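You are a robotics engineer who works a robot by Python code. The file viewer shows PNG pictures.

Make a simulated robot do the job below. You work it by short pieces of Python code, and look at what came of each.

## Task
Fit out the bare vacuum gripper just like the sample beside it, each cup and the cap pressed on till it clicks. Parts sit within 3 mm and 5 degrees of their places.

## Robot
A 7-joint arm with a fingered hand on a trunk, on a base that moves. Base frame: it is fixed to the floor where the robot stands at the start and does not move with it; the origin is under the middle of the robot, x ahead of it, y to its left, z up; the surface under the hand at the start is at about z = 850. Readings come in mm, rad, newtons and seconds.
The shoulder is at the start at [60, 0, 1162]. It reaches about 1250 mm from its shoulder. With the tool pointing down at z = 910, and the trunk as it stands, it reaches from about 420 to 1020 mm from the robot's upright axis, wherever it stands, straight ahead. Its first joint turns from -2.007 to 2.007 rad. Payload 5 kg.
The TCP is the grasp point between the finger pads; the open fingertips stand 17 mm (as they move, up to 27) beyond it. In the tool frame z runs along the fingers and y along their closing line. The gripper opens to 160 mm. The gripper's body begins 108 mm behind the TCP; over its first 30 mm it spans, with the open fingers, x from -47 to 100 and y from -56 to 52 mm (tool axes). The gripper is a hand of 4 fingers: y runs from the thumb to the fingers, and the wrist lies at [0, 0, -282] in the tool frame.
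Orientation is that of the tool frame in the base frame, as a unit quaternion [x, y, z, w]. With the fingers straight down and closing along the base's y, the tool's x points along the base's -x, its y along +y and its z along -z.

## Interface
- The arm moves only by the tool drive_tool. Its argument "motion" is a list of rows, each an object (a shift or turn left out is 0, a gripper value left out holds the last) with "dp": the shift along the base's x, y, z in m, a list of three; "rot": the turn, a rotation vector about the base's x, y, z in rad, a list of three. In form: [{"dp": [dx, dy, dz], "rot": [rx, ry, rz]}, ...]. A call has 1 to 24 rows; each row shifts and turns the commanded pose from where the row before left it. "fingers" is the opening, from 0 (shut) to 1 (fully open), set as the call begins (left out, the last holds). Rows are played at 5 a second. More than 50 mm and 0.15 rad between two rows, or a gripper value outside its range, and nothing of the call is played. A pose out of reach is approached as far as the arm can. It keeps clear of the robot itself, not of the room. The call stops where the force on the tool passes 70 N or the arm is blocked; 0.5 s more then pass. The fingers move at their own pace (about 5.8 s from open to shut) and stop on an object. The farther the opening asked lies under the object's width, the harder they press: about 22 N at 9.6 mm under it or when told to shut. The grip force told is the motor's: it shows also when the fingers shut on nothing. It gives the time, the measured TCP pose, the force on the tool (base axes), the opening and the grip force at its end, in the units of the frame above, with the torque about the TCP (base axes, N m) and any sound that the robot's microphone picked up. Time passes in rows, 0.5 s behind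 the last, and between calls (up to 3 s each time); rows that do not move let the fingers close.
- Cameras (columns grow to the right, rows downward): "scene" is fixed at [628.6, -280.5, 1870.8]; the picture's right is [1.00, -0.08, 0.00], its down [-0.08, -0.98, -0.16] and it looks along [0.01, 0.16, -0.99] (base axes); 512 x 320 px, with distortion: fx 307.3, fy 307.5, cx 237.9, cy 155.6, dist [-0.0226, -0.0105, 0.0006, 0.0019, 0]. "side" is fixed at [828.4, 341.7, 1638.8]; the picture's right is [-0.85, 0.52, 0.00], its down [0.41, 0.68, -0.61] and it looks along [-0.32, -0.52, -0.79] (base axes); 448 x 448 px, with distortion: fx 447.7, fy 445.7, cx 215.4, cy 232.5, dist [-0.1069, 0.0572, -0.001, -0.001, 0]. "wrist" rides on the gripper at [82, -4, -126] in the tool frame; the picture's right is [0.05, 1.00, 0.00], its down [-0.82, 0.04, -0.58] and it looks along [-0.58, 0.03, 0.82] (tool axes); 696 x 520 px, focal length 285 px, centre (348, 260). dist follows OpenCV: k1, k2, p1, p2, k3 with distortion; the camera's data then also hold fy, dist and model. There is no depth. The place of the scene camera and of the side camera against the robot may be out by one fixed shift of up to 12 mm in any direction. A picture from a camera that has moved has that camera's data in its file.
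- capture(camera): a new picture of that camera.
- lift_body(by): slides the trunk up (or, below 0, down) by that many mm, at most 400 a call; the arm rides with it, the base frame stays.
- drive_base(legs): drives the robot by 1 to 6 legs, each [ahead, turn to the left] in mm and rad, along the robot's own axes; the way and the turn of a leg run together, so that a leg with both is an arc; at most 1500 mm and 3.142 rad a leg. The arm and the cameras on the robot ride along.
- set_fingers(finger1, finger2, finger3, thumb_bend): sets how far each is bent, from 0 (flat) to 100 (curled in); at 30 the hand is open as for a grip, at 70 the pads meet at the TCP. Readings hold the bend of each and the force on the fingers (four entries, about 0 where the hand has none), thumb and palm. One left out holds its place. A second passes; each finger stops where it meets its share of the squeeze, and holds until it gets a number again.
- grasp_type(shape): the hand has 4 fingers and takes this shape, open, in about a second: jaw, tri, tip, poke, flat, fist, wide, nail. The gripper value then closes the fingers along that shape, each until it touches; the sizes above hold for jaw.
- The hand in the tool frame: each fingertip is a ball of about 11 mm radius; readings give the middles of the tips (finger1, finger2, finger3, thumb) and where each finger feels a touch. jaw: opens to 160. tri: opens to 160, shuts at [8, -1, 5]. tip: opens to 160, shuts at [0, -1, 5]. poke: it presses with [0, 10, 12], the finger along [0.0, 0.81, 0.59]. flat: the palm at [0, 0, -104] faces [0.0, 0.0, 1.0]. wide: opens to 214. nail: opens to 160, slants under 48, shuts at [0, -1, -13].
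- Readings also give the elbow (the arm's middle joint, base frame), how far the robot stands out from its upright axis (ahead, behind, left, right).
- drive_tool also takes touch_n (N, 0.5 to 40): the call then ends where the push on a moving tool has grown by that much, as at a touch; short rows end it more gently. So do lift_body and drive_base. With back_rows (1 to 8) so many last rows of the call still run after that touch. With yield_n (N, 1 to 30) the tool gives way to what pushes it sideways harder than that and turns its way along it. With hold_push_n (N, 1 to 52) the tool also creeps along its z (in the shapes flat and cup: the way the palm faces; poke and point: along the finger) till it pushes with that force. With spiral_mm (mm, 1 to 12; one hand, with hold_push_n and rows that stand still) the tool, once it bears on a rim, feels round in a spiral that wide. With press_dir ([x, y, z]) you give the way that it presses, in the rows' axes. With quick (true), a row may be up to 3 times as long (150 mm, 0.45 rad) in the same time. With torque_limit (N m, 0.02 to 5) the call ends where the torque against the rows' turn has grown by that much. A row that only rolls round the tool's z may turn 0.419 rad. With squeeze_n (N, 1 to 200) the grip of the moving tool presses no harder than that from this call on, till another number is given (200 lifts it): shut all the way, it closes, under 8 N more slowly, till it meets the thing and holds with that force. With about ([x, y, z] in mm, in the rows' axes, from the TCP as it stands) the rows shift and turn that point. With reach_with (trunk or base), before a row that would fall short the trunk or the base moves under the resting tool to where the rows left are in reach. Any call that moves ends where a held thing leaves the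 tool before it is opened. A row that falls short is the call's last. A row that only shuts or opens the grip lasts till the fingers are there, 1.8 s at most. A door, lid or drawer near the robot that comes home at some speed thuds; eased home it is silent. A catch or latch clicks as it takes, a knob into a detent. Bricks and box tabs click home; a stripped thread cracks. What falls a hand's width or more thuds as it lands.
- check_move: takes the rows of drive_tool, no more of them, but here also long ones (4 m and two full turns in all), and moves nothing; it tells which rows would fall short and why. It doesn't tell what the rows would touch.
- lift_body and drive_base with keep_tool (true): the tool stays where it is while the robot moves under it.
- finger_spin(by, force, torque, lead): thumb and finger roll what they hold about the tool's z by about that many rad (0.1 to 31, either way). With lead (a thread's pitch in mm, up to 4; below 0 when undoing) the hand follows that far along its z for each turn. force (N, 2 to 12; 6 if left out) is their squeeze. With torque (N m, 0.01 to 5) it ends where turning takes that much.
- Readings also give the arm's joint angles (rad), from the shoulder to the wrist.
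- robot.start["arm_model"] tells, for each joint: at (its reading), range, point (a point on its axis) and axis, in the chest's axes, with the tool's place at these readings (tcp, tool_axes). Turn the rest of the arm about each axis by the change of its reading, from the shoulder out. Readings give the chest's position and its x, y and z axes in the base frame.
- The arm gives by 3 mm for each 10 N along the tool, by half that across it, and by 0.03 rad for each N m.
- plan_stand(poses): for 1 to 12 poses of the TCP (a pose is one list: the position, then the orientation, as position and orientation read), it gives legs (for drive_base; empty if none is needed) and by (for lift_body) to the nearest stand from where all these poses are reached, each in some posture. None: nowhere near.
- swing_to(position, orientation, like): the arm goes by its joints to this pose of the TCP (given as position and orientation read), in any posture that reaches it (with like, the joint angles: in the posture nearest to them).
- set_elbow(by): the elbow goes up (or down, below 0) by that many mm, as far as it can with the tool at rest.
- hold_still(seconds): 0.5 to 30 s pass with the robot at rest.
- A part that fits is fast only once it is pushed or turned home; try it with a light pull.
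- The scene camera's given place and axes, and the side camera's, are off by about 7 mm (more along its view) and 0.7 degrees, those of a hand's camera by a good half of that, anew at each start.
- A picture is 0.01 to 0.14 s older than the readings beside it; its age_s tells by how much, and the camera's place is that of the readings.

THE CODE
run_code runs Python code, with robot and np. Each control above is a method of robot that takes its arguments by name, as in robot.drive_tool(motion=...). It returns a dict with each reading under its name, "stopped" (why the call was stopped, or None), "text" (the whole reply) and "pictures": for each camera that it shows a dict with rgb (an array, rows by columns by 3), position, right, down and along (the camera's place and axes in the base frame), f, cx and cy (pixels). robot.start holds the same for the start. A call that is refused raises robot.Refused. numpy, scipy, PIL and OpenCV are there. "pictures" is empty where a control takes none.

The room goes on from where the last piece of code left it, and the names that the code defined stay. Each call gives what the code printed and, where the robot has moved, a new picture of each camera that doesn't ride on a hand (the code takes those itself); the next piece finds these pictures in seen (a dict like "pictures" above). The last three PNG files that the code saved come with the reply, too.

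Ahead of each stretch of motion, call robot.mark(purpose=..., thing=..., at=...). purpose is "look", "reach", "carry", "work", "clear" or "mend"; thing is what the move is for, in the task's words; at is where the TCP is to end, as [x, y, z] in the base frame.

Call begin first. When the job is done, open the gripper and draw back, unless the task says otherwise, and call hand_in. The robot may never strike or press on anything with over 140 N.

Request:
begin()

```text
The code runs in /workdir/runs/start0.
time_s: 0.0
position: [621.0, -356.2, 1167.3]
orientation: [-0.001, 1.0, -0.001, 0.0]
wrist_force: [0.1, 0.2, 0.9]
ft_torque: [-0.04, 0.01, -0.03]
grip_width: 160.1
grasp_force: 0.0
shape: jaw
bend: [30.0, 30.0, 30.0, 30.0]
finger forces: [0.1, 0.0, 0.1, 0.1, 0.1, 0.0]
fingertips: [[30.1, 90.0, 6.3], [-0.2, 89.6, 7.4], [-29.3, 89.4, 7.1], [0.3, -93.0, 4.1]]
joint angles: [0.867, 0.412, 0.398, 1.623, -0.171, 1.141, -1.998]
elbow: [226.7, -171.8, 1603.6]
trunk travel left (down, up): [-517.0, 473.0]
robot x, y, heading: [1.0, -0.6, -0.0]
stands out: [682.0, 310.0, 350.0, 465.0]
chest position: [-0.7, 0.4, 1163.1]
chest axes: [[1.0, 0.0, -0.0001], [0.0, 1.0, 0.0001], [0.0001, -0.0001, 1.0]]
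at 0 s; pictures: scene, side
```

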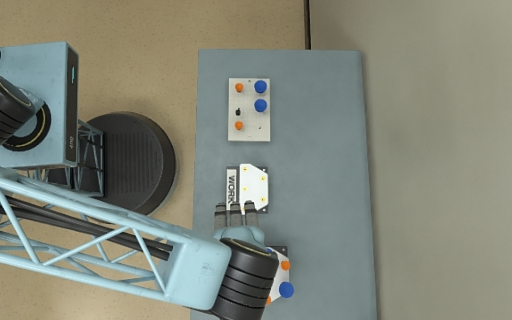

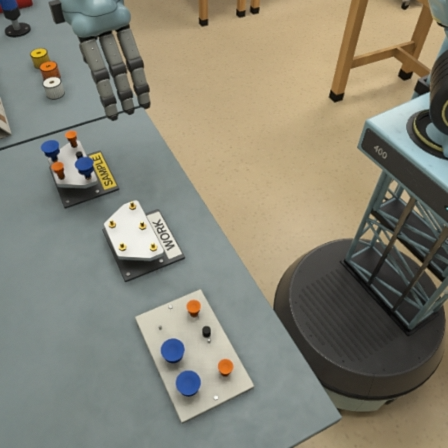

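```python
from PIL import Image
import cv2, json
print(robot.start.keys())
def up(rgb, box, s, name):
    im = Image.fromarray(rgb).crop(box); im = im.resize((im.width*s, im.height*s), Image.BICUBIC); im.save(name)
P = robot.start['pictures']
for k,v in P.items(): print(k, {a:b for a,b in v.items() if a!='rgb'})
w = robot.capture(camera='wrist')
print(w.keys())
w0 = w['pictures']['wrist']
print({a:b for a,b in w0.items() if a!='rgb'})
Image.fromarray(w0['rgb']).resize((1392,1040),Image.BICUBIC).save('w0.png')
up(P['side']['rgb'], (20,110,220,290), 6, 'side1.png')
up(P['side']['rgb'], (120,275,270,430), 7, 'side2.png')
print(robot.start['arm_model'])
```

```text
dict_keys(['stopped', 'text', 'time_s', 'position', 'orientation', 'wrist_force', 'ft_torque', 'grip_width', 'grasp_force', 'shape', 'bend', 'finger forces', 'fingertips', 'joint angles', 'elbow', 'trunk travel left (down, up)', 'robot x, y, heading', 'stands out', 'chest position', 'chest axes', 'pictures', 'arm_model'])
scene {'position': array([ 628.6, -280.5, 1870.8]), 'right': array([ 0.9964, -0.0847,  0.    ]), 'down': array([-0.0836, -0.9833, -0.1614]), 'along': array([ 0.0137,  0.1608, -0.9869]), 'f': 307.3, 'cx': 237.9, 'cy': 155.6, 'fy': 307.5, 'dist': array([-0.0226, -0.0105,  0.0006,  0.0019,  0.    ]), 'model': 'radial', 'age_s': 0.112}
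wrist {'position': array([ 538. , -360.7, 1294.9]), 'right': array([-0.05  ,  0.9988,  0.0024]), 'down': array([0.8157, 0.0395, 0.5771]), 'along': array([ 0.5762,  0.0308, -0.8167]), 'f': 284.6, 'cx': 348.0, 'cy': 260.0, 'age_s': 0.046}
side {'position': array([ 828.4,  341.7, 1638.8]), 'right': array([-0.8548,  0.519 ,  0.    ]), 'down': array([ 0.4125,  0.6794, -0.6069]), 'along': array([-0.315 , -0.5188, -0.7948]), 'f': 447.7, 'cx': 215.4, 'cy': 232.5, 'fy': 445.7, 'dist': array([-0.1069,  0.0572, -0.001 , -0.001 ,  0.    ]), 'model': 'radial', 'age_s': 0.059}
dict_keys(['stopped', 'text', 'taken', 'pictures'])
{'position': array([ 538. , -360.7, 1294.9]), 'right': array([-0.05  ,  0.9988,  0.0024]), 'down': array([0.8157, 0.0395, 0.5771]), 'along': array([ 0.5762,  0.0308, -0.8167]), 'f': 284.6, 'cx': 348.0, 'cy': 260.0, 'age_s': 0.046}
{'at': [0.86691, 0.41277, 0.39794, 1.62246, -0.17087, 1.14092, -1.99875], 'range': [[-1.95477, 1.95477], [-0.31416, 2.70526], [-2.56563, 2.56563], [0.03491, 2.56563], [-2.86234, 2.86234], [-2.00713, 2.00713], [-3.00197, 3.00197]], 'point': [[59.9, 0.1, -99.9], [59.9, 0.1, 0.1], [98.8, -45.7, 137.3], [225.8, -169.5, 441.4], [360.9, -239.1, 418.7], [620.2, -357.2, 288.2], [620.2, -357.1, 218.2]], 'axis': [[0.0001, -0.0001, -1.0], [0.7624, 0.6471, 0.0], [0.2595, -0.3057, 0.9161], [0.4731, 0.8672, 0.1554], [0.8274, -0.3768, -0.4165], [0.4148, 0.9099, 0.0009], [0.0006, 0.0007, -1.0]], 'slides': [False, False, False, False, False, False, False], 'tcp': [620.3, -357.0, 6.5], 'tool_axes': [[-1.0, -0.0002, -0.0006], [-0.0002, 1.0, 0.0007], [0.0006, 0.0007, -1.0]]}
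at 0 s; pictures: w0.png, side1.png, side2.png
```

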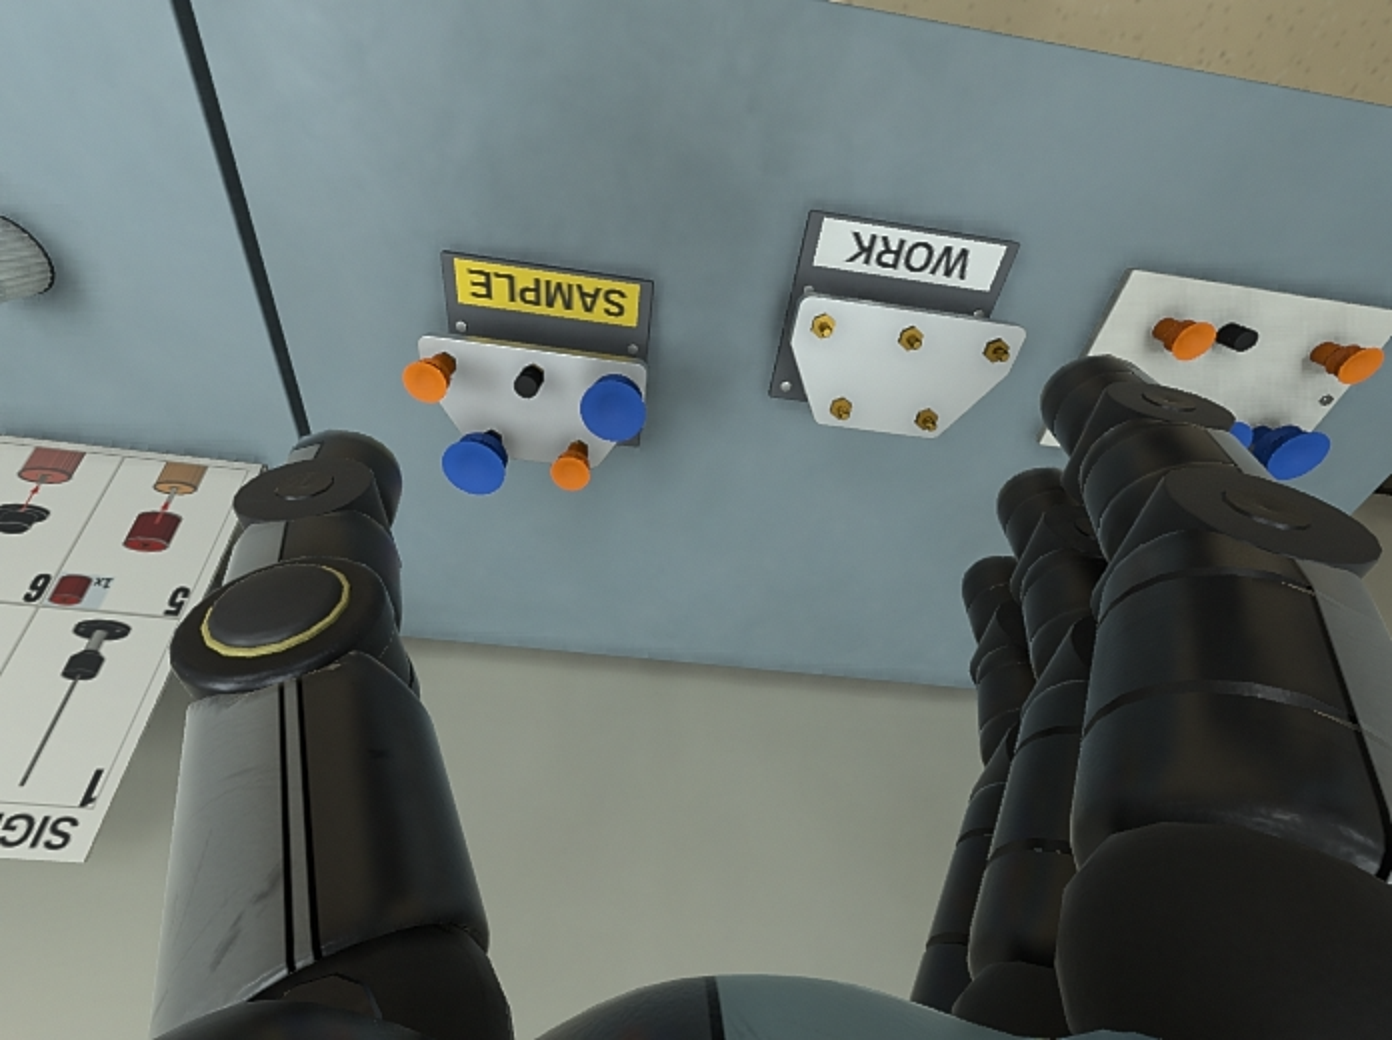

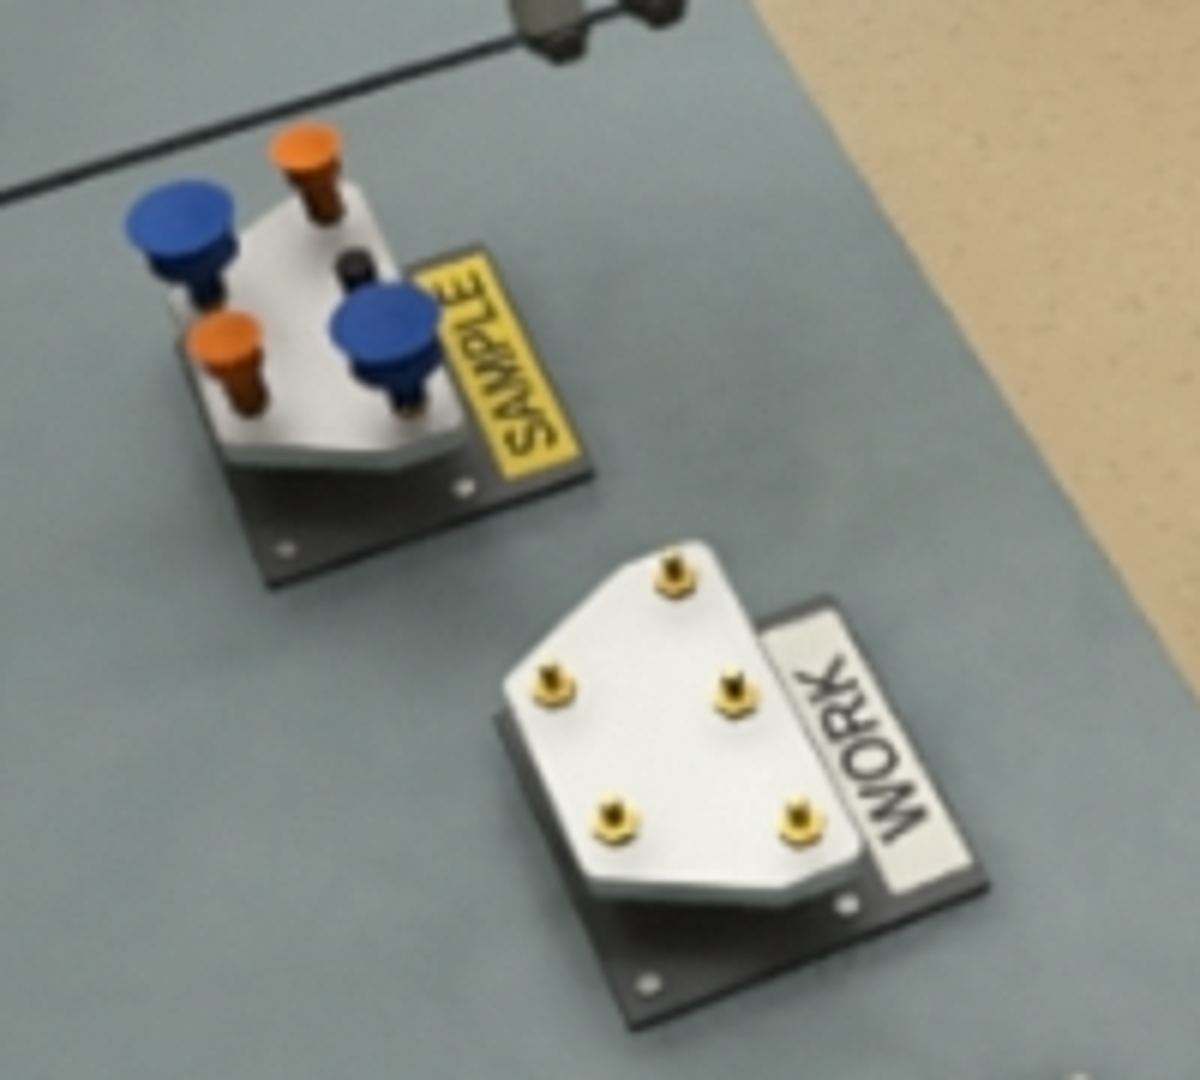

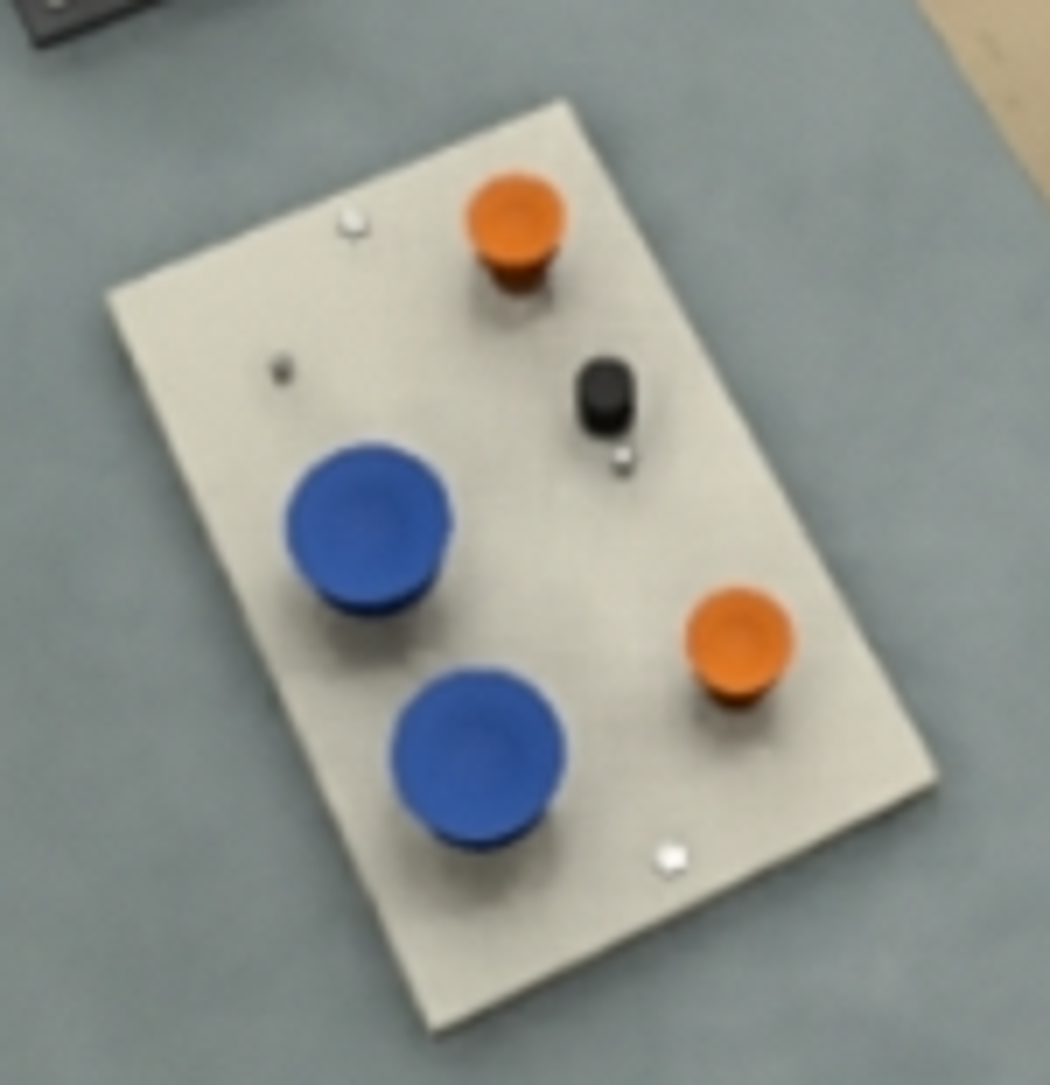

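```python
def cap(cam, n=6):
    ims=[]; 
    for i in range(n):
        p = robot.capture(camera=cam)['pictures'][cam]; ims.append(p['rgb'].astype(float))
    p = dict(p); p['std']=np.std(ims,axis=0).mean(); p['rgb']=np.clip(np.mean(ims,axis=0)+0.5,0,255).astype(np.uint8)
    return p
W0=cap('wrist'); S0=cap('side'); C0=cap('scene')
print(W0['std'],S0['std'],C0['std'])
def up(rgb, box, s, name, gamma=1.0, grid=None):
    a=(255*(rgb/255.)**gamma).astype(np.uint8)
    im = Image.fromarray(a).crop(box); im = im.resize((im.width*s, im.height*s), Image.BICUBIC)
    if grid:
        from PIL import ImageDraw
        d=ImageDraw.Draw(im)
        for x in range((box[0]//grid+1)*grid, box[2], grid):
            X=(x+0.5-box[0])*s; d.line([(X,0),(X,8)],fill=(255,0,0)); d.text((X+2,8),str(x),fill=(255,0,0))
        for y in range((box[1]//grid+1)*grid, box[3], grid):
            Y=(y+0.5-box[1])*s; d.line([(0,Y),(8,Y)],fill=(255,0,0)); d.text((10,Y-4),str(y),fill=(255,0,0))
    im.save(name)
up(W0['rgb'],(190,115,340,255),8,'a.png',0.8,10)
up(W0['rgb'],(545,120,696,255),8,'b.png',0.8,10)
up(C0['rgb'],(210,70,300,220),8,'c.png',1,10)
```

```text
4.514605674046719 0.6728251119526203 0.6639564182263065
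at 0 s; pictures: a.png, b.png, c.png
```

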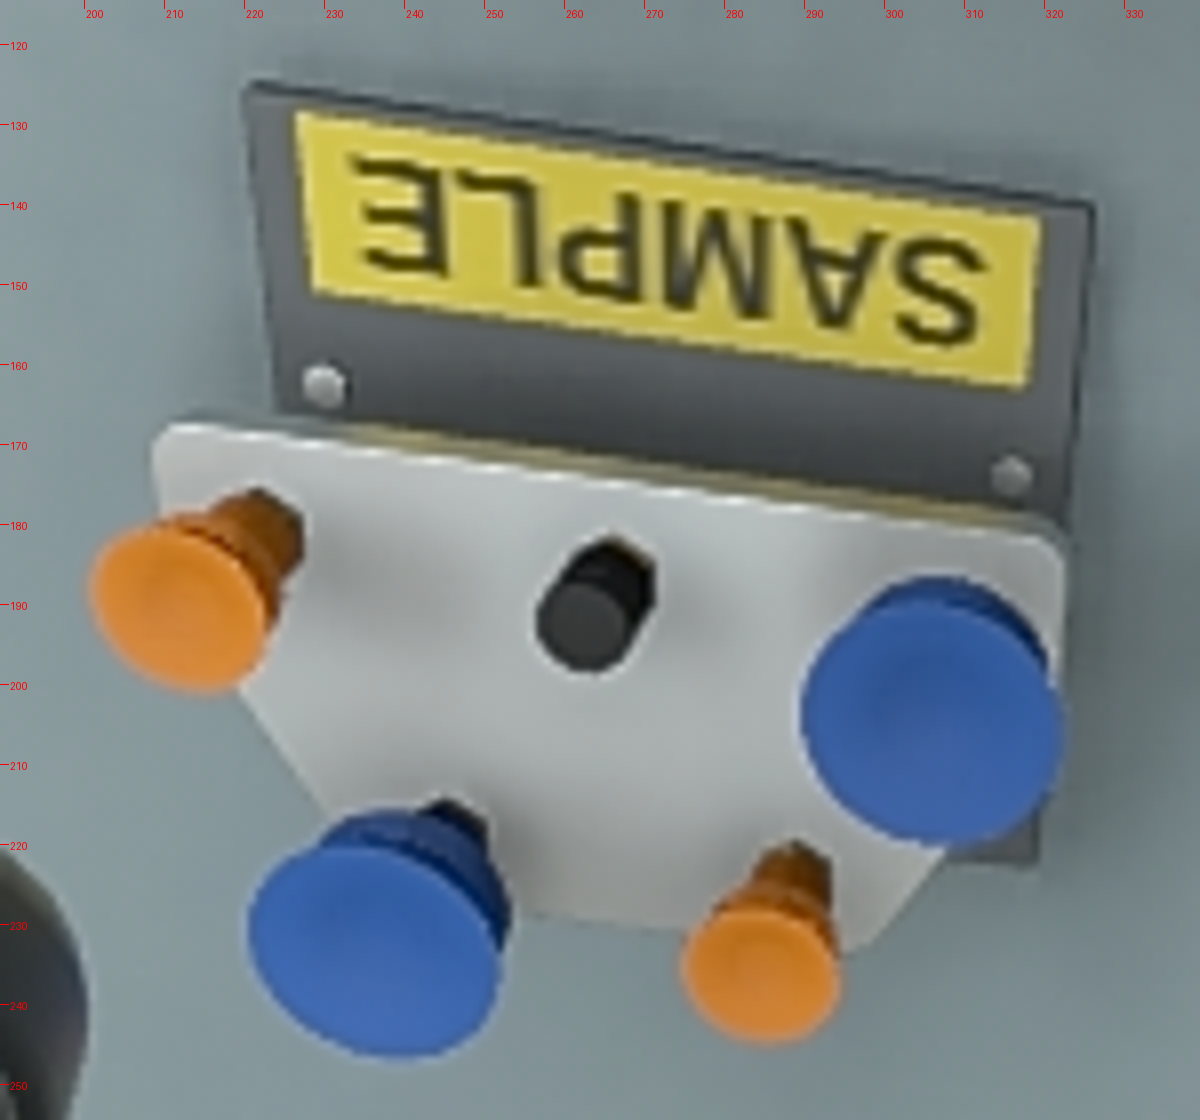

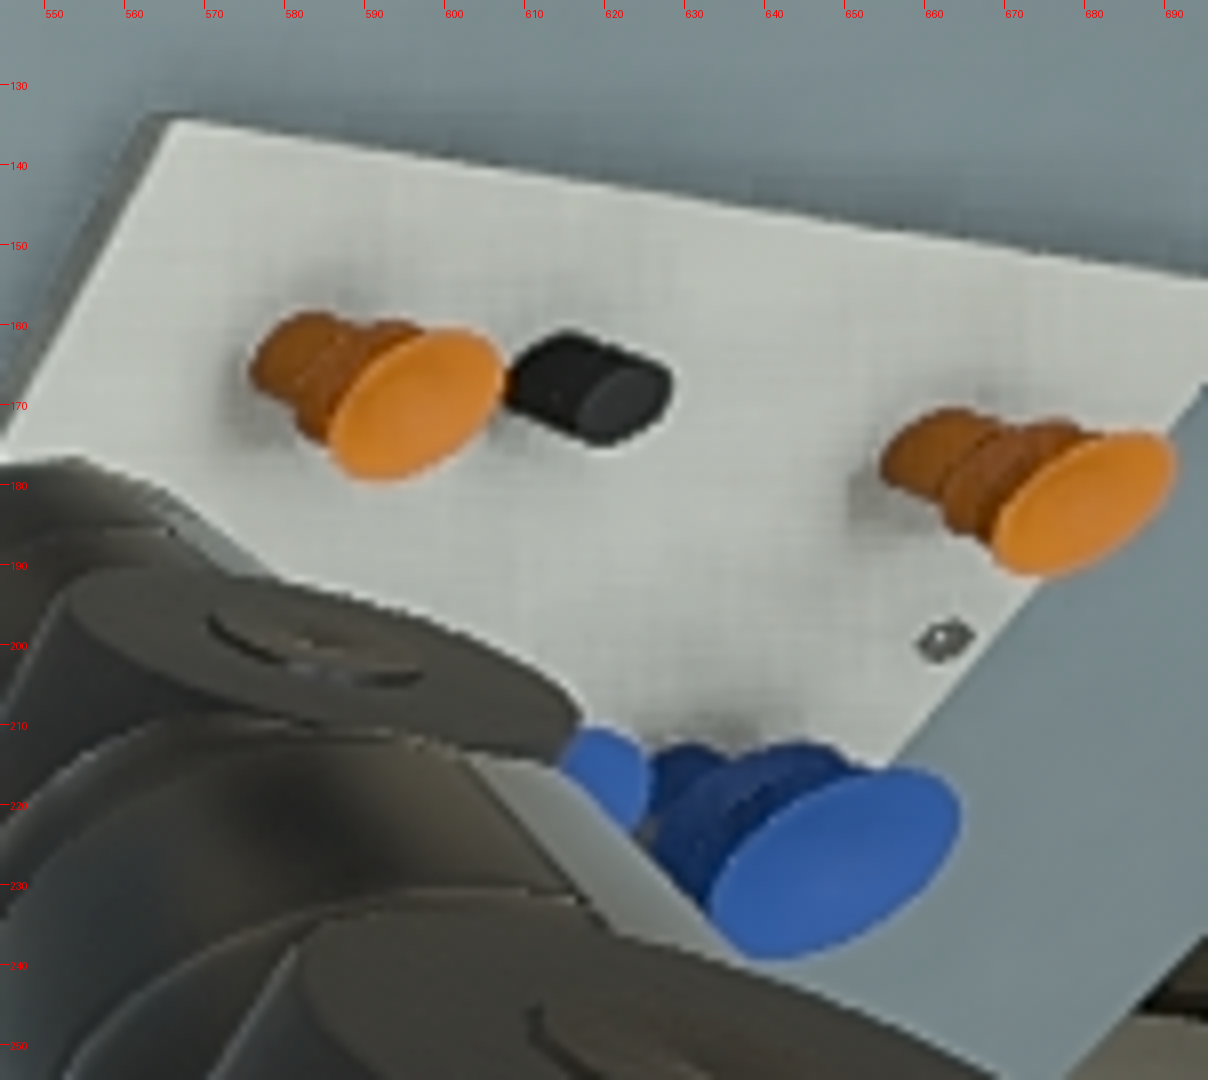

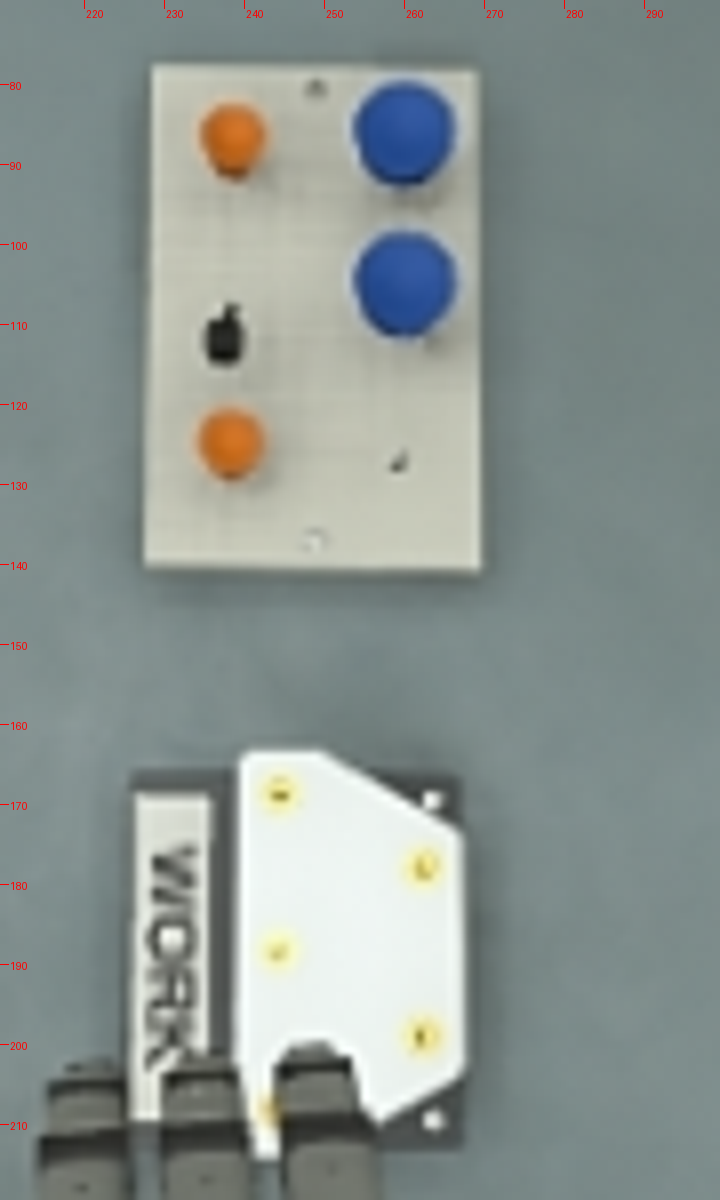

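```python
up(W0['rgb'],(375,95,525,230),8,'a.png',0.9,10)
up(S0['rgb'],(95,190,195,290),11,'b.png',1,10)
up(S0['rgb'],(30,120,130,220),11,'c.png',0.8,10)
```

```text
at 0 s; pictures: a.png, b.png, c.png
```

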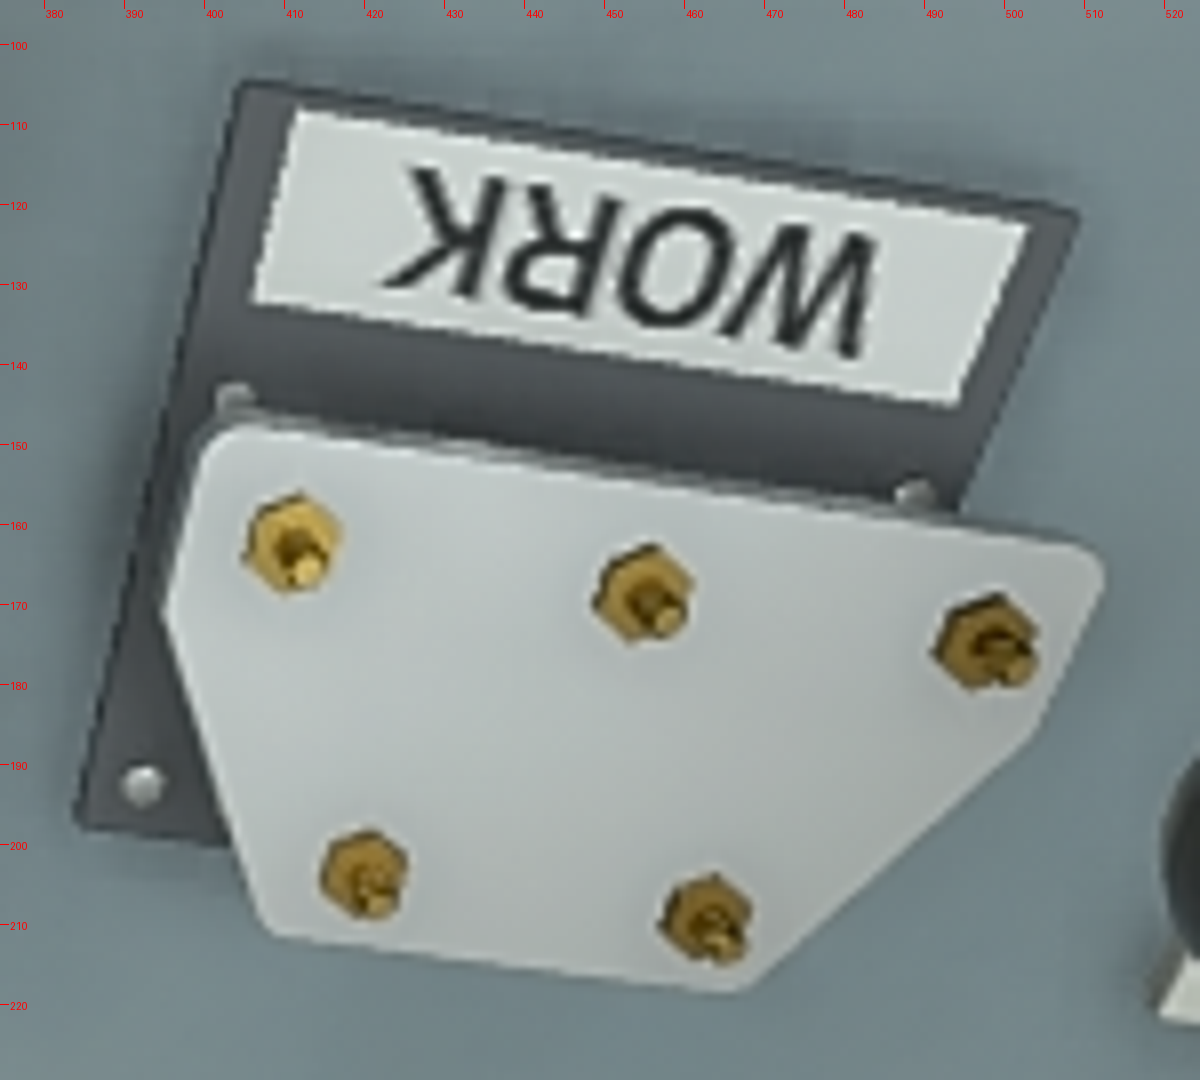

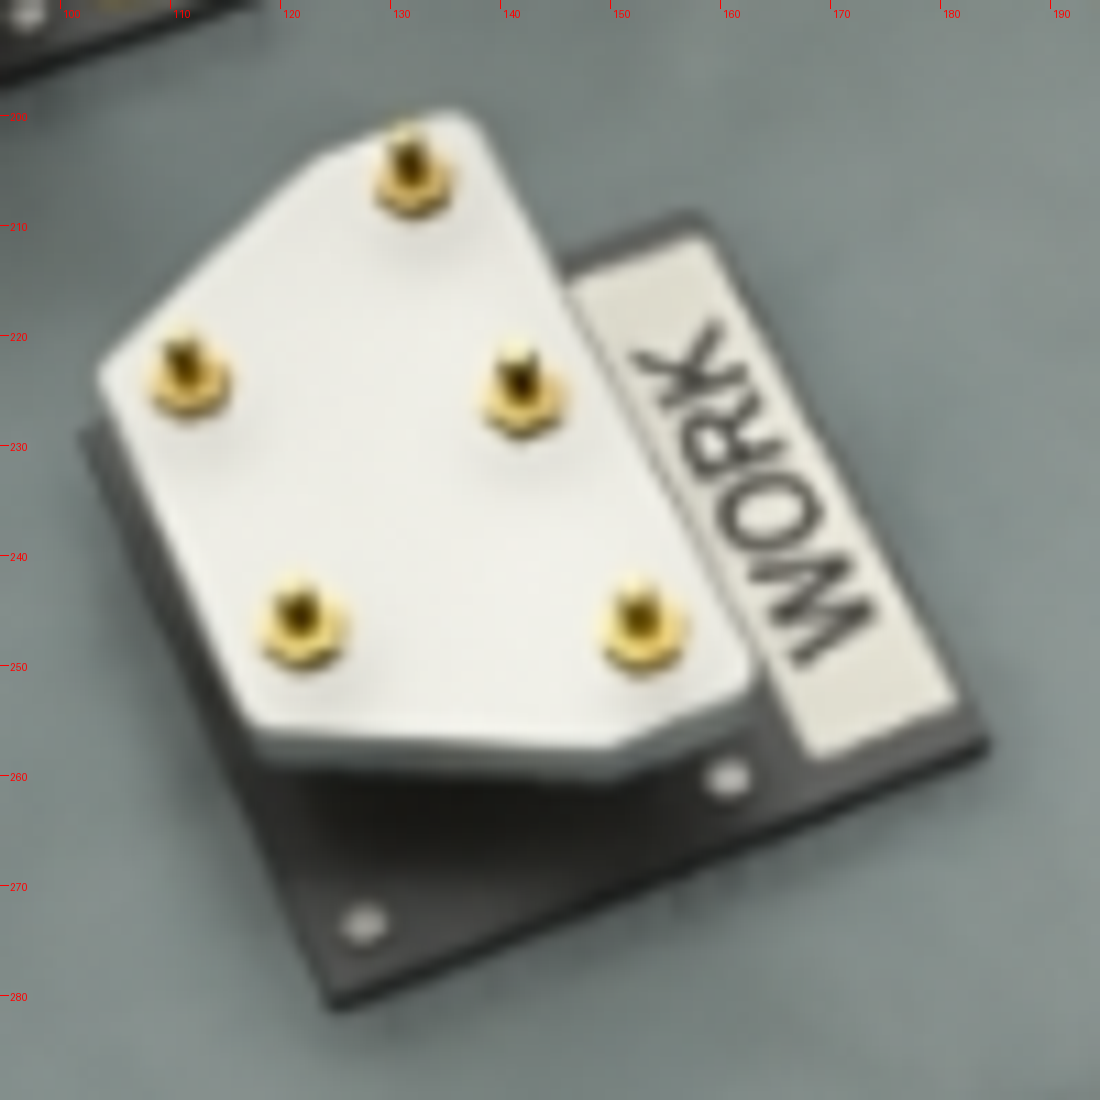

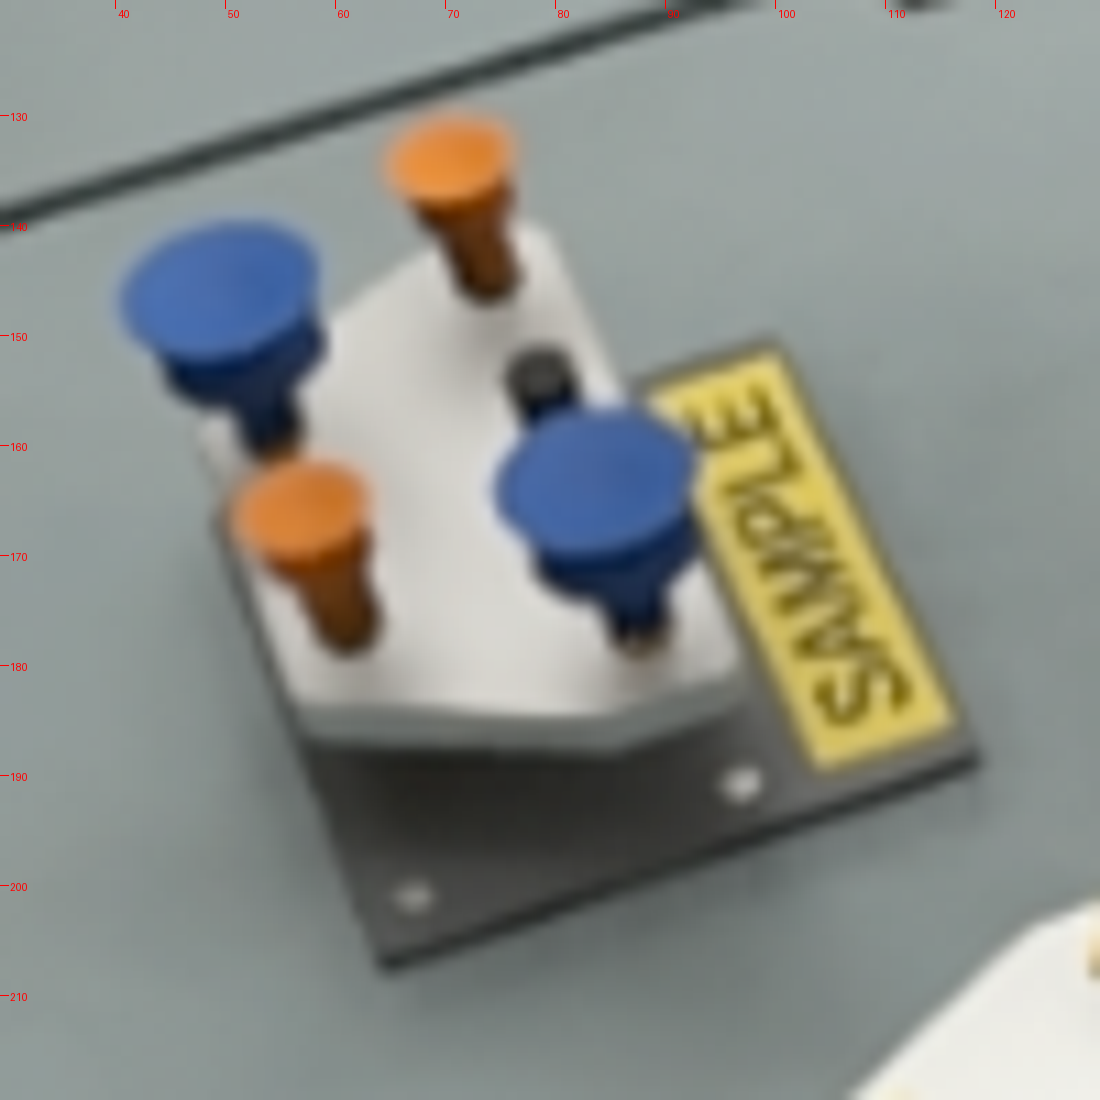

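```python
from scipy.spatial.transform import Rotation as Rot
from scipy.optimize import least_squares
np.set_printoptions(precision=2, suppress=True, linewidth=150)
def px(X,Y,box,s): return (X/s+box[0]-0.5, Y/s+box[1]-0.5)
def camR(p):
    R=np.array([p['right'],p['down'],p['along']]).T
    U,_,Vt=np.linalg.svd(R); return U@Vt
def campose(p,corr=None):
    R=camR(p); c=np.array(p['position'],float)
    if corr is not None:
        c=c+R@corr[:3]; R=R@Rot.from_rotvec(corr[3:6]).as_matrix()
    return c,R
def proj(p,X,corr=None):
    c,R=campose(p,corr); q=(np.atleast_2d(X)-c)@R
    x=q[:,0]/q[:,2]; y=q[:,1]/q[:,2]
    if 'dist' in p:
        k1,k2,p1,p2,k3=p['dist']; r2=x*x+y*y; g=1+k1*r2+k2*r2*r2+k3*r2**3
        x,y=x*g+2*p1*x*y+p2*(r2+2*x*x), y*g+p1*(r2+2*y*y)+2*p2*x*y
    o=np.stack([p['f']*x+p['cx'],p.get('fy',p['f'])*y+p['cy']],1)
    return o[0] if np.ndim(X)==1 else o
def ray(p,uv,corr=None):
    c,R=campose(p,corr)
    K=np.array([[p['f'],0,p['cx']],[0,p.get('fy',p['f']),p['cy']],[0,0,1]])
    n=cv2.undistortPoints(np.array([[uv]],float),K,np.array(p.get('dist',np.zeros(5))))[0,0]
    d=R@np.array([n[0],n[1],1]); return c,d/np.linalg.norm(d)
def onz(p,uv,z,corr=None):
    c,d=ray(p,uv,corr); return c+d*(z-c[2])/d[2]
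def tri(rs):
    A=np.zeros((3,3));b=np.zeros(3)
    for c,d in rs:
        M=np.eye(3)-np.outer(d,d);A+=M;b+=M@c
    return np.linalg.solve(A,b)
views={'W0':W0,'S':S0,'C':C0}
obs=[]
def add(v,box,s,d):
    for k,(X,Y) in d.items(): obs.append((v,k,px(X,Y,box,s)))
add('W0',(375,95),8,{'NR':(294,546),'NM':(644,596),'NL':(986,645),'FR':(365,877),'FL':(707,921),'wl1':(297,108),'wl2':(1032,226),'wl3':(955,407),'wsNL':(914,496),'wsFR':(143,786),'wb2':(1080,215)})
add('S',(95,190),11,{'NR':(413,180),'NM':(522,397),'NL':(642,630),'FR':(189,380),'FL':(302,628),'wl1':(702,232),'wl2':(960,706),'wl3':(815,763),'wsNL':(728,778),'wsFL':(364,923),'wb2':(992,738)})
add('C',(210,70),8,{'NM':(278,951),'NL':(280,794),'FR':(422,1037),'FL':(424,867),'wl2':(135,794),'wl3':(211,795),'wsFL':(433,800),'wsFR':(433,1119),
   'tNR':(144,567),'tFR':(483,571),'tFL':(479,70),'tNL':(152,65),'tsL':(316,89),'tsR':(314,541),'O1':(231,440),'O2':(234,135),'B1':(405,281),'B2':(404,130),'K':(224,331)})
add('W0',(545,120),8,{'tNR':(172,119),'O1':(417,405),'O2':(1083,504),'K':(626,407),'B2':(835,864),'tsL':(948,640)})
add('S',(120,275),7,{'tNR':(565,97),'tFR':(105,292),'tFL':(432,1034),'tNL':(940,775),'tsL':(671,857),'tsR':(352,221),'O1':(516,219),'O2':(739,639),'B1':(369,521),'B2':(478,753),'K':(606,383)})
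add('W0',(190,115),8,{'sNR':(179,607),'sNM':(583,627),'sNL':(932,724),'sFR':(375,950),'sFL':(761,977),'sl1':(294,110),'sl2':(1042,219),'sl3':(1026,390),'ssNL':(1011,475)})
add('S',(30,120),11,{'sNR':(450,158),'sNM':(539,372),'sNL':(596,480),'sFR':(220,288),'sFL':(301,508),'sl1':(775,350),'sl2':(958,724),'sl3':(820,772),'ssNL':(742,783)})
names=sorted({k for _,k,_ in obs})
X0={}
for k in names:
    rs=[ray(views[v],uv) for v,kk,uv in obs if kk==k]
    if len(rs)>1: X0[k]=tri(rs)
names=list(X0)
def unpack(x): return {'W':x[0:6],'S':x[6:12],'C':x[12:18]}, {k:x[18+3*i:21+3*i] for i,k in enumerate(names)}
groups=[['NR','NM','NL','FR','FL'],['wl1','wl2','wl3','sl1','sl2','sl3'],['tNR','tFR','tFL','tNL'],['O1','O2'],['B1','B2'],['sNR','sFL'],['sNL','sFR'],['wsNL','wsFL','wsFR','ssNL']]
def res(x):
    cs,Xs=unpack(x); r=[]
    for v,k,uv in obs:
        if k in Xs: r+=list((proj(views[v],Xs[k],cs[v[0]])-uv)/0.35)
    for c,(sp,sr) in {'W':(2.5,0.005),'S':(8,0.009),'C':(8,0.009)}.items(): r+=list(cs[c][:3]/sp)+list(cs[c][3:]/sr)
    for g in groups:
        z=np.array([Xs[k][2] for k in g]); r+=list((z-z.mean())/0.3)
    return np.array(r)
sol=least_squares(res,np.concatenate([np.zeros(18)]+[X0[k] for k in names]),x_scale='jac')
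CS,XS=unpack(sol.x)
print(sol.cost,len(sol.fun),len(sol.x))
for c in CS: print(c,CS[c][:3],CS[c][3:]*1000)
for k in names: print(k,X0[k],XS[k])
```

```text
10.339393232524527 197 114
W [-1.86  0.9  -0.2 ] [-0.66 -3.46  0.96]
S [ 9.05  0.39 -5.52] [-4.6   5.26  3.76]
C [-2.41 -8.85 12.68] [ 4.4   0.35 -5.85]
B1 [731.19  40.31 899.91] [726.07  52.08 903.14]
B2 [733.46 108.04 907.65] [731.87 117.46 903.11]
FL [ 712.76 -194.12  918.06] [ 710.46 -186.59  914.32]
FR [ 706.94 -258.15  917.55] [ 704.65 -250.69  914.35]
K [654.03  33.32 888.89] [652.11  42.48 883.  ]
NL [ 659.99 -161.87  919.37] [ 657.8  -153.75  914.35]
NM [ 654.69 -221.64  919.01] [ 652.4  -213.84  914.34]
NR [ 651.17 -275.41  920.75] [ 647.   -273.69  914.34]
O1 [652.59 -15.44 900.39] [650.42  -6.32 894.99]
O2 [664.1  113.68 900.45] [662.09 123.63 895.03]
sFL [ 754.05 -443.6   948.65] [ 748.62 -442.49  947.12]
sFR [ 748.27 -509.05  954.53] [ 741.93 -506.67  954.69]
sNL [ 700.41 -410.24  957.48] [ 695.33 -409.36  954.69]
sNM [ 695.43 -470.72  936.41] [ 689.97 -469.56  934.26]
sNR [ 690.56 -532.49  947.15] [ 684.35 -529.87  947.09]
sl1 [ 632.2  -529.22  867.93] [ 626.7  -530.07  861.25]
sl2 [ 643.35 -398.65  867.76] [ 638.61 -398.48  861.18]
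sl3 [ 674.24 -402.23  865.97] [ 669.47 -401.73  861.13]
ssNL [ 690.07 -405.37  868.1 ] [ 685.26 -404.82  863.32]
tFL [776.11 147.23 858.06] [770.81 158.91 862.04]
tFR [756.36 -74.71 855.99] [751.02 -61.24 862.06]
tNL [635.71 159.13 862.09] [631.15 170.58 862.09]
tNR [613.87 -57.85 868.76] [611.71 -48.72 862.07]
tsL [701.61 143.46 870.74] [699.89 153.29 865.02]
tsR [687.12 -56.97 859.77] [682.63 -43.93 864.55]
wb2 [ 603.47 -138.19  867.91] [ 599.48 -133.81  859.34]
wl1 [ 594.16 -275.82  871.15] [ 589.25 -273.84  861.26]
wl2 [ 603.64 -151.04  867.77] [ 601.32 -142.52  861.18]
wl3 [ 633.86 -153.78  867.14] [ 631.6  -145.52  861.17]
wsFL [ 726.24 -169.89  857.94] [ 721.15 -155.64  863.4 ]
wsFR [ 704.08 -291.35  885.6 ] [ 709.73 -283.42  863.36]
wsNL [ 650.84 -152.75  871.29] [ 647.2  -149.    863.39]
at 0 s; pictures: none, as the robot has not moved
```

```python
R0=np.diag([-1.,1,-1])
def Ryaw(deg): return Rot.from_euler('z',deg,degrees=True).as_matrix()@R0
last=robot.start; LOG=[]
def show(r,full=False):
    global last; last=r; LOG.append(r)
    if full: print(r['text']); return
    known={'text','pictures','elbow','trunk travel left (down, up)','robot x, y, heading','stands out','chest position','chest axes','shape','joint angles'}
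    print({k:(np.round(v,3).tolist() if isinstance(v,np.ndarray) else v) for k,v in r.items() if k not in known})
def rows_path(pts,Rt=None,n=None,vmax=40,p0=None,Rs=None):
    p0=np.array(last['position'],float) if p0 is None else np.array(p0,float)
    Rs=Rot.from_quat(last['orientation']).as_matrix() if Rs is None else Rs
    rv=np.zeros(3) if Rt is None else Rot.from_matrix(Rt@Rs.T).as_rotvec()
    C=np.array([p0]+[np.array(p,float) for p in pts]); t=np.linspace(0,1,400)
    from scipy.special import comb
    m=len(C)-1; B=sum(comb(m,i)*((1-t)**(m-i)*t**i)[:,None]*C[i] for i in range(m+1))
    s=np.r_[0,np.cumsum(np.linalg.norm(np.diff(B,axis=0),axis=1))]; L=s[-1]
    if n is None: n=int(min(24,max(3,np.ceil(1.57*L/vmax),np.ceil(1.57*np.linalg.norm(rv)/0.13))))
    u=(1-np.cos(np.pi*np.arange(n+1)/n))/2
    Q=np.stack([np.interp(u*L,s,B[:,j]) for j in range(3)],1)
    return [{'dp':((Q[i+1]-Q[i])/1000).tolist(),'rot':(rv*(u[i+1]-u[i])).tolist()} for i in range(n)],Q
tgt=[652,42.5,945]
rows,Q=rows_path([[650,20,1080],tgt],Ryaw(50),vmax=45)
print(len(rows)); print(robot.check_move(motion=rows)['text'])
robot.mark(purpose='reach',thing='the cap',at=[652,42.5,884])
show(robot.grasp_type(shape='tip'))
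show(robot.drive_tool(motion=rows,fingers=36/160),True)
W1=cap('wrist'); W1['r']=last
print({a:b for a,b in W1.items() if a not in('rgb','r')})
up(W1['rgb'],(0,0,696,520),2,'a.png',0.8,50)
```

```text
17
every row is in reach
fingertips at the last pose, as now bent (base frame): [[563.0, 77.0, 940.0], [583.0, 100.0, 940.0], [602.0, 122.0, 940.0], [722.0, -18.0, 942.0]]
{'stopped': None, 'time_s': 0.9, 'position': [621.0, -356.2, 1167.3], 'orientation': [-0.001, 1.0, 0.0, 0.0], 'wrist_force': [0.6, 0.0, -0.3], 'ft_torque': [0.04, -0.01, -0.02], 'grip_width': 160.1, 'grasp_force': 0.0, 'bend': [6.0, 30.0, 6.0, 25.0], 'finger forces': [0.1, 0.0, 0.0, 0.0, 0.0, 0.0], 'fingertips': [[29.8, 118.1, -8.9], [-0.2, 89.6, 7.4], [-29.4, 117.9, -9.0], [0.1, -93.0, 4.0]]}
time_s: 4.8
position: [651.7, 40.0, 946.7]
orientation: [-0.42, 0.908, 0.0, -0.001]
wrist_force: [0.2, 0.0, 0.6]
ft_torque: [0.0, -0.03, 0.0]
grip_width: 35.4
grasp_force: 0.0
shape: tip
bend: [1.0, 61.0, 1.0, 61.0]
finger forces: [0.0, 0.0, 0.0, 0.1, 0.0, 0.1]
fingertips: [[30.5, 124.8, -14.5], [0.4, 28.1, 6.2], [-29.7, 125.0, -15.2], [0.0, -31.0, 4.4]]
joint angles: [0.368, 0.586, 0.548, 1.986, -0.469, 0.695, -1.963]
elbow: [355.2, -91.2, 1557.4]
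joints allow a turn about the tool's z of: [6.283, -1.571]
trunk travel left (down, up): [-517.0, 473.0]
robot x, y, heading: [1.0, -0.6, -0.0]
stands out: [725.0, 310.0, 350.0, 350.0]
chest position: [-0.7, 0.5, 1163.1]
chest axes: [[1.0, 0.0, -0.0001], [0.0, 1.0, 0.0], [0.0001, 0.0, 1.0]]
{'position': array([ 601.6,  -24.4, 1072.9]), 'right': array([-0.79,  0.61, -0.  ]), 'down': array([0.5 , 0.65, 0.58]), 'along': array([ 0.35,  0.46, -0.82]), 'f': 284.6, 'cx': 348.0, 'cy': 260.0, 'age_s': 0.047, 'std': np.float64(4.297584546896865)}
at 5 s; pictures: scene, side, a.png
```

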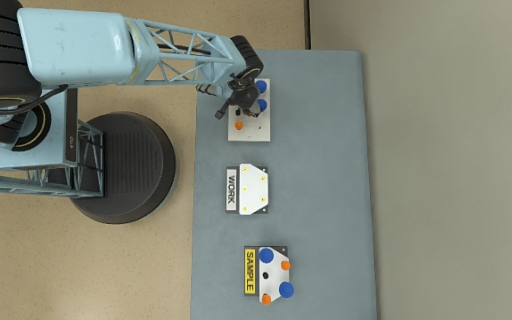

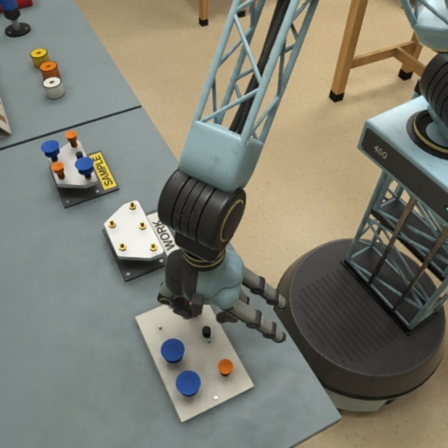

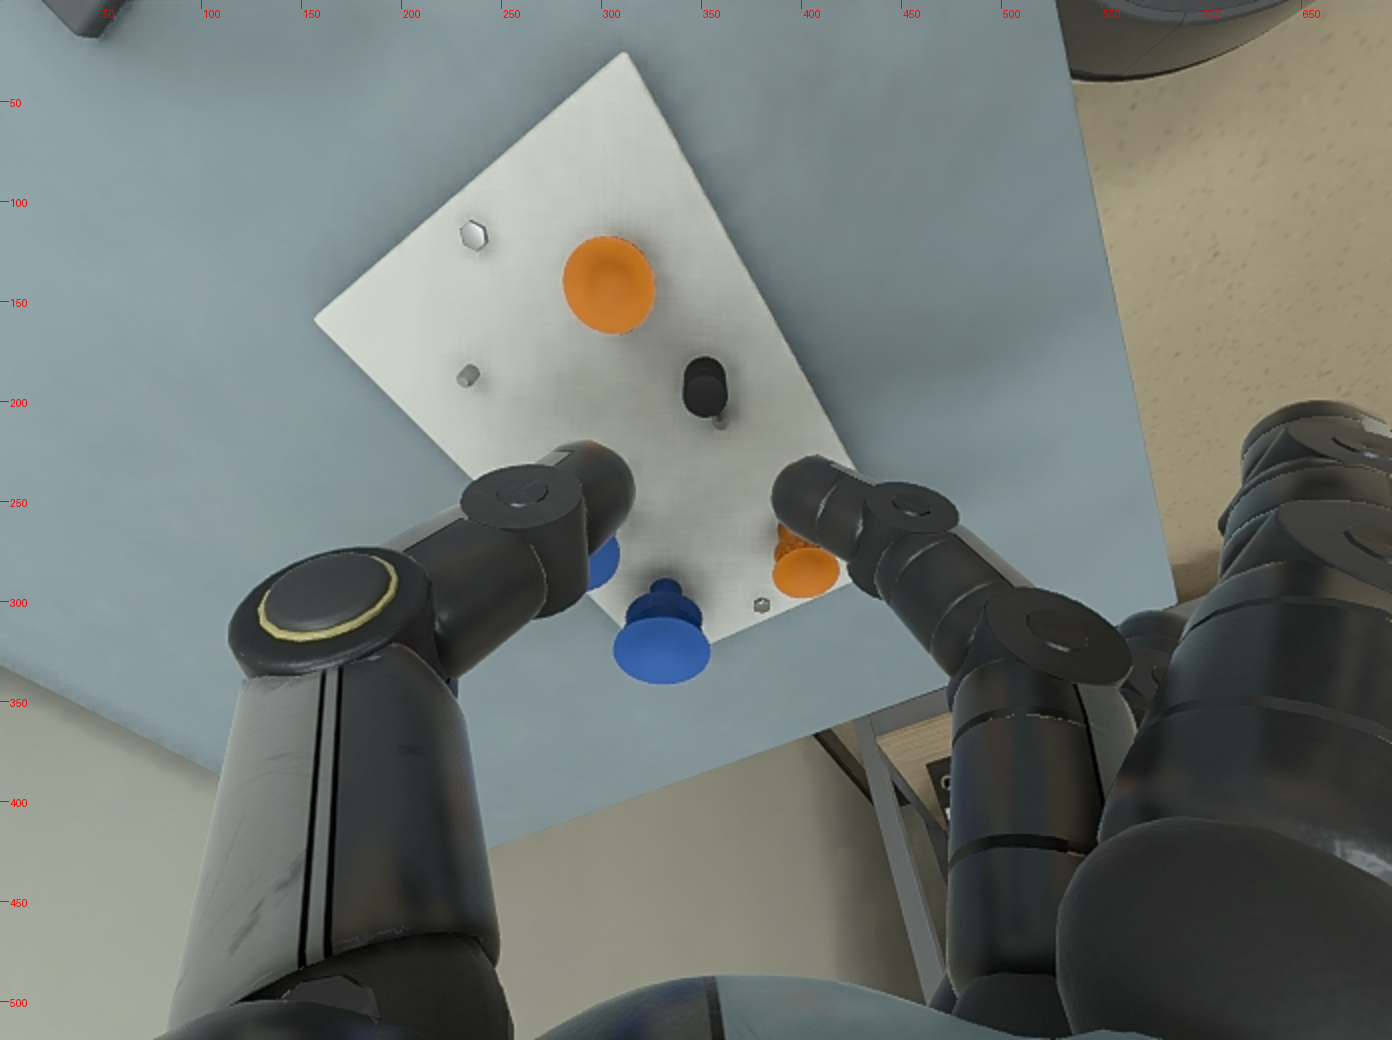

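```python
up(W1['rgb'],(270,160,430,350),6,'a.png',0.55,10)
up(W1['rgb'],(150,15,340,205),6,'b.png',0.9,10)
C1=cap('scene')
up(C1['rgb'],(215,155,305,315),7,'c.png',1,10)
np.set_printoptions(precision=4)
def toolpose_from_cam(p):
    return
for p,r in ((W0,robot.start),(W1,W1['r'])):
    R=Rot.from_quat(r['orientation']).as_matrix()
    print(R.T@(p['position']-np.array(r['position'])), (R.T@camR(p)).T.ravel())
np.set_printoptions(precision=2)
```

```text
[  83.0091   -4.5892 -127.5909] [ 0.048   0.9988 -0.0044 -0.8158  0.0367 -0.5771 -0.5763  0.0313  0.8166]
[  81.7456   -3.4142 -126.0548] [ 0.0522  0.9986  0.0017 -0.8156  0.0437 -0.5769 -0.5762  0.0287  0.8168]
at 5 s; pictures: a.png, b.png, c.png
```

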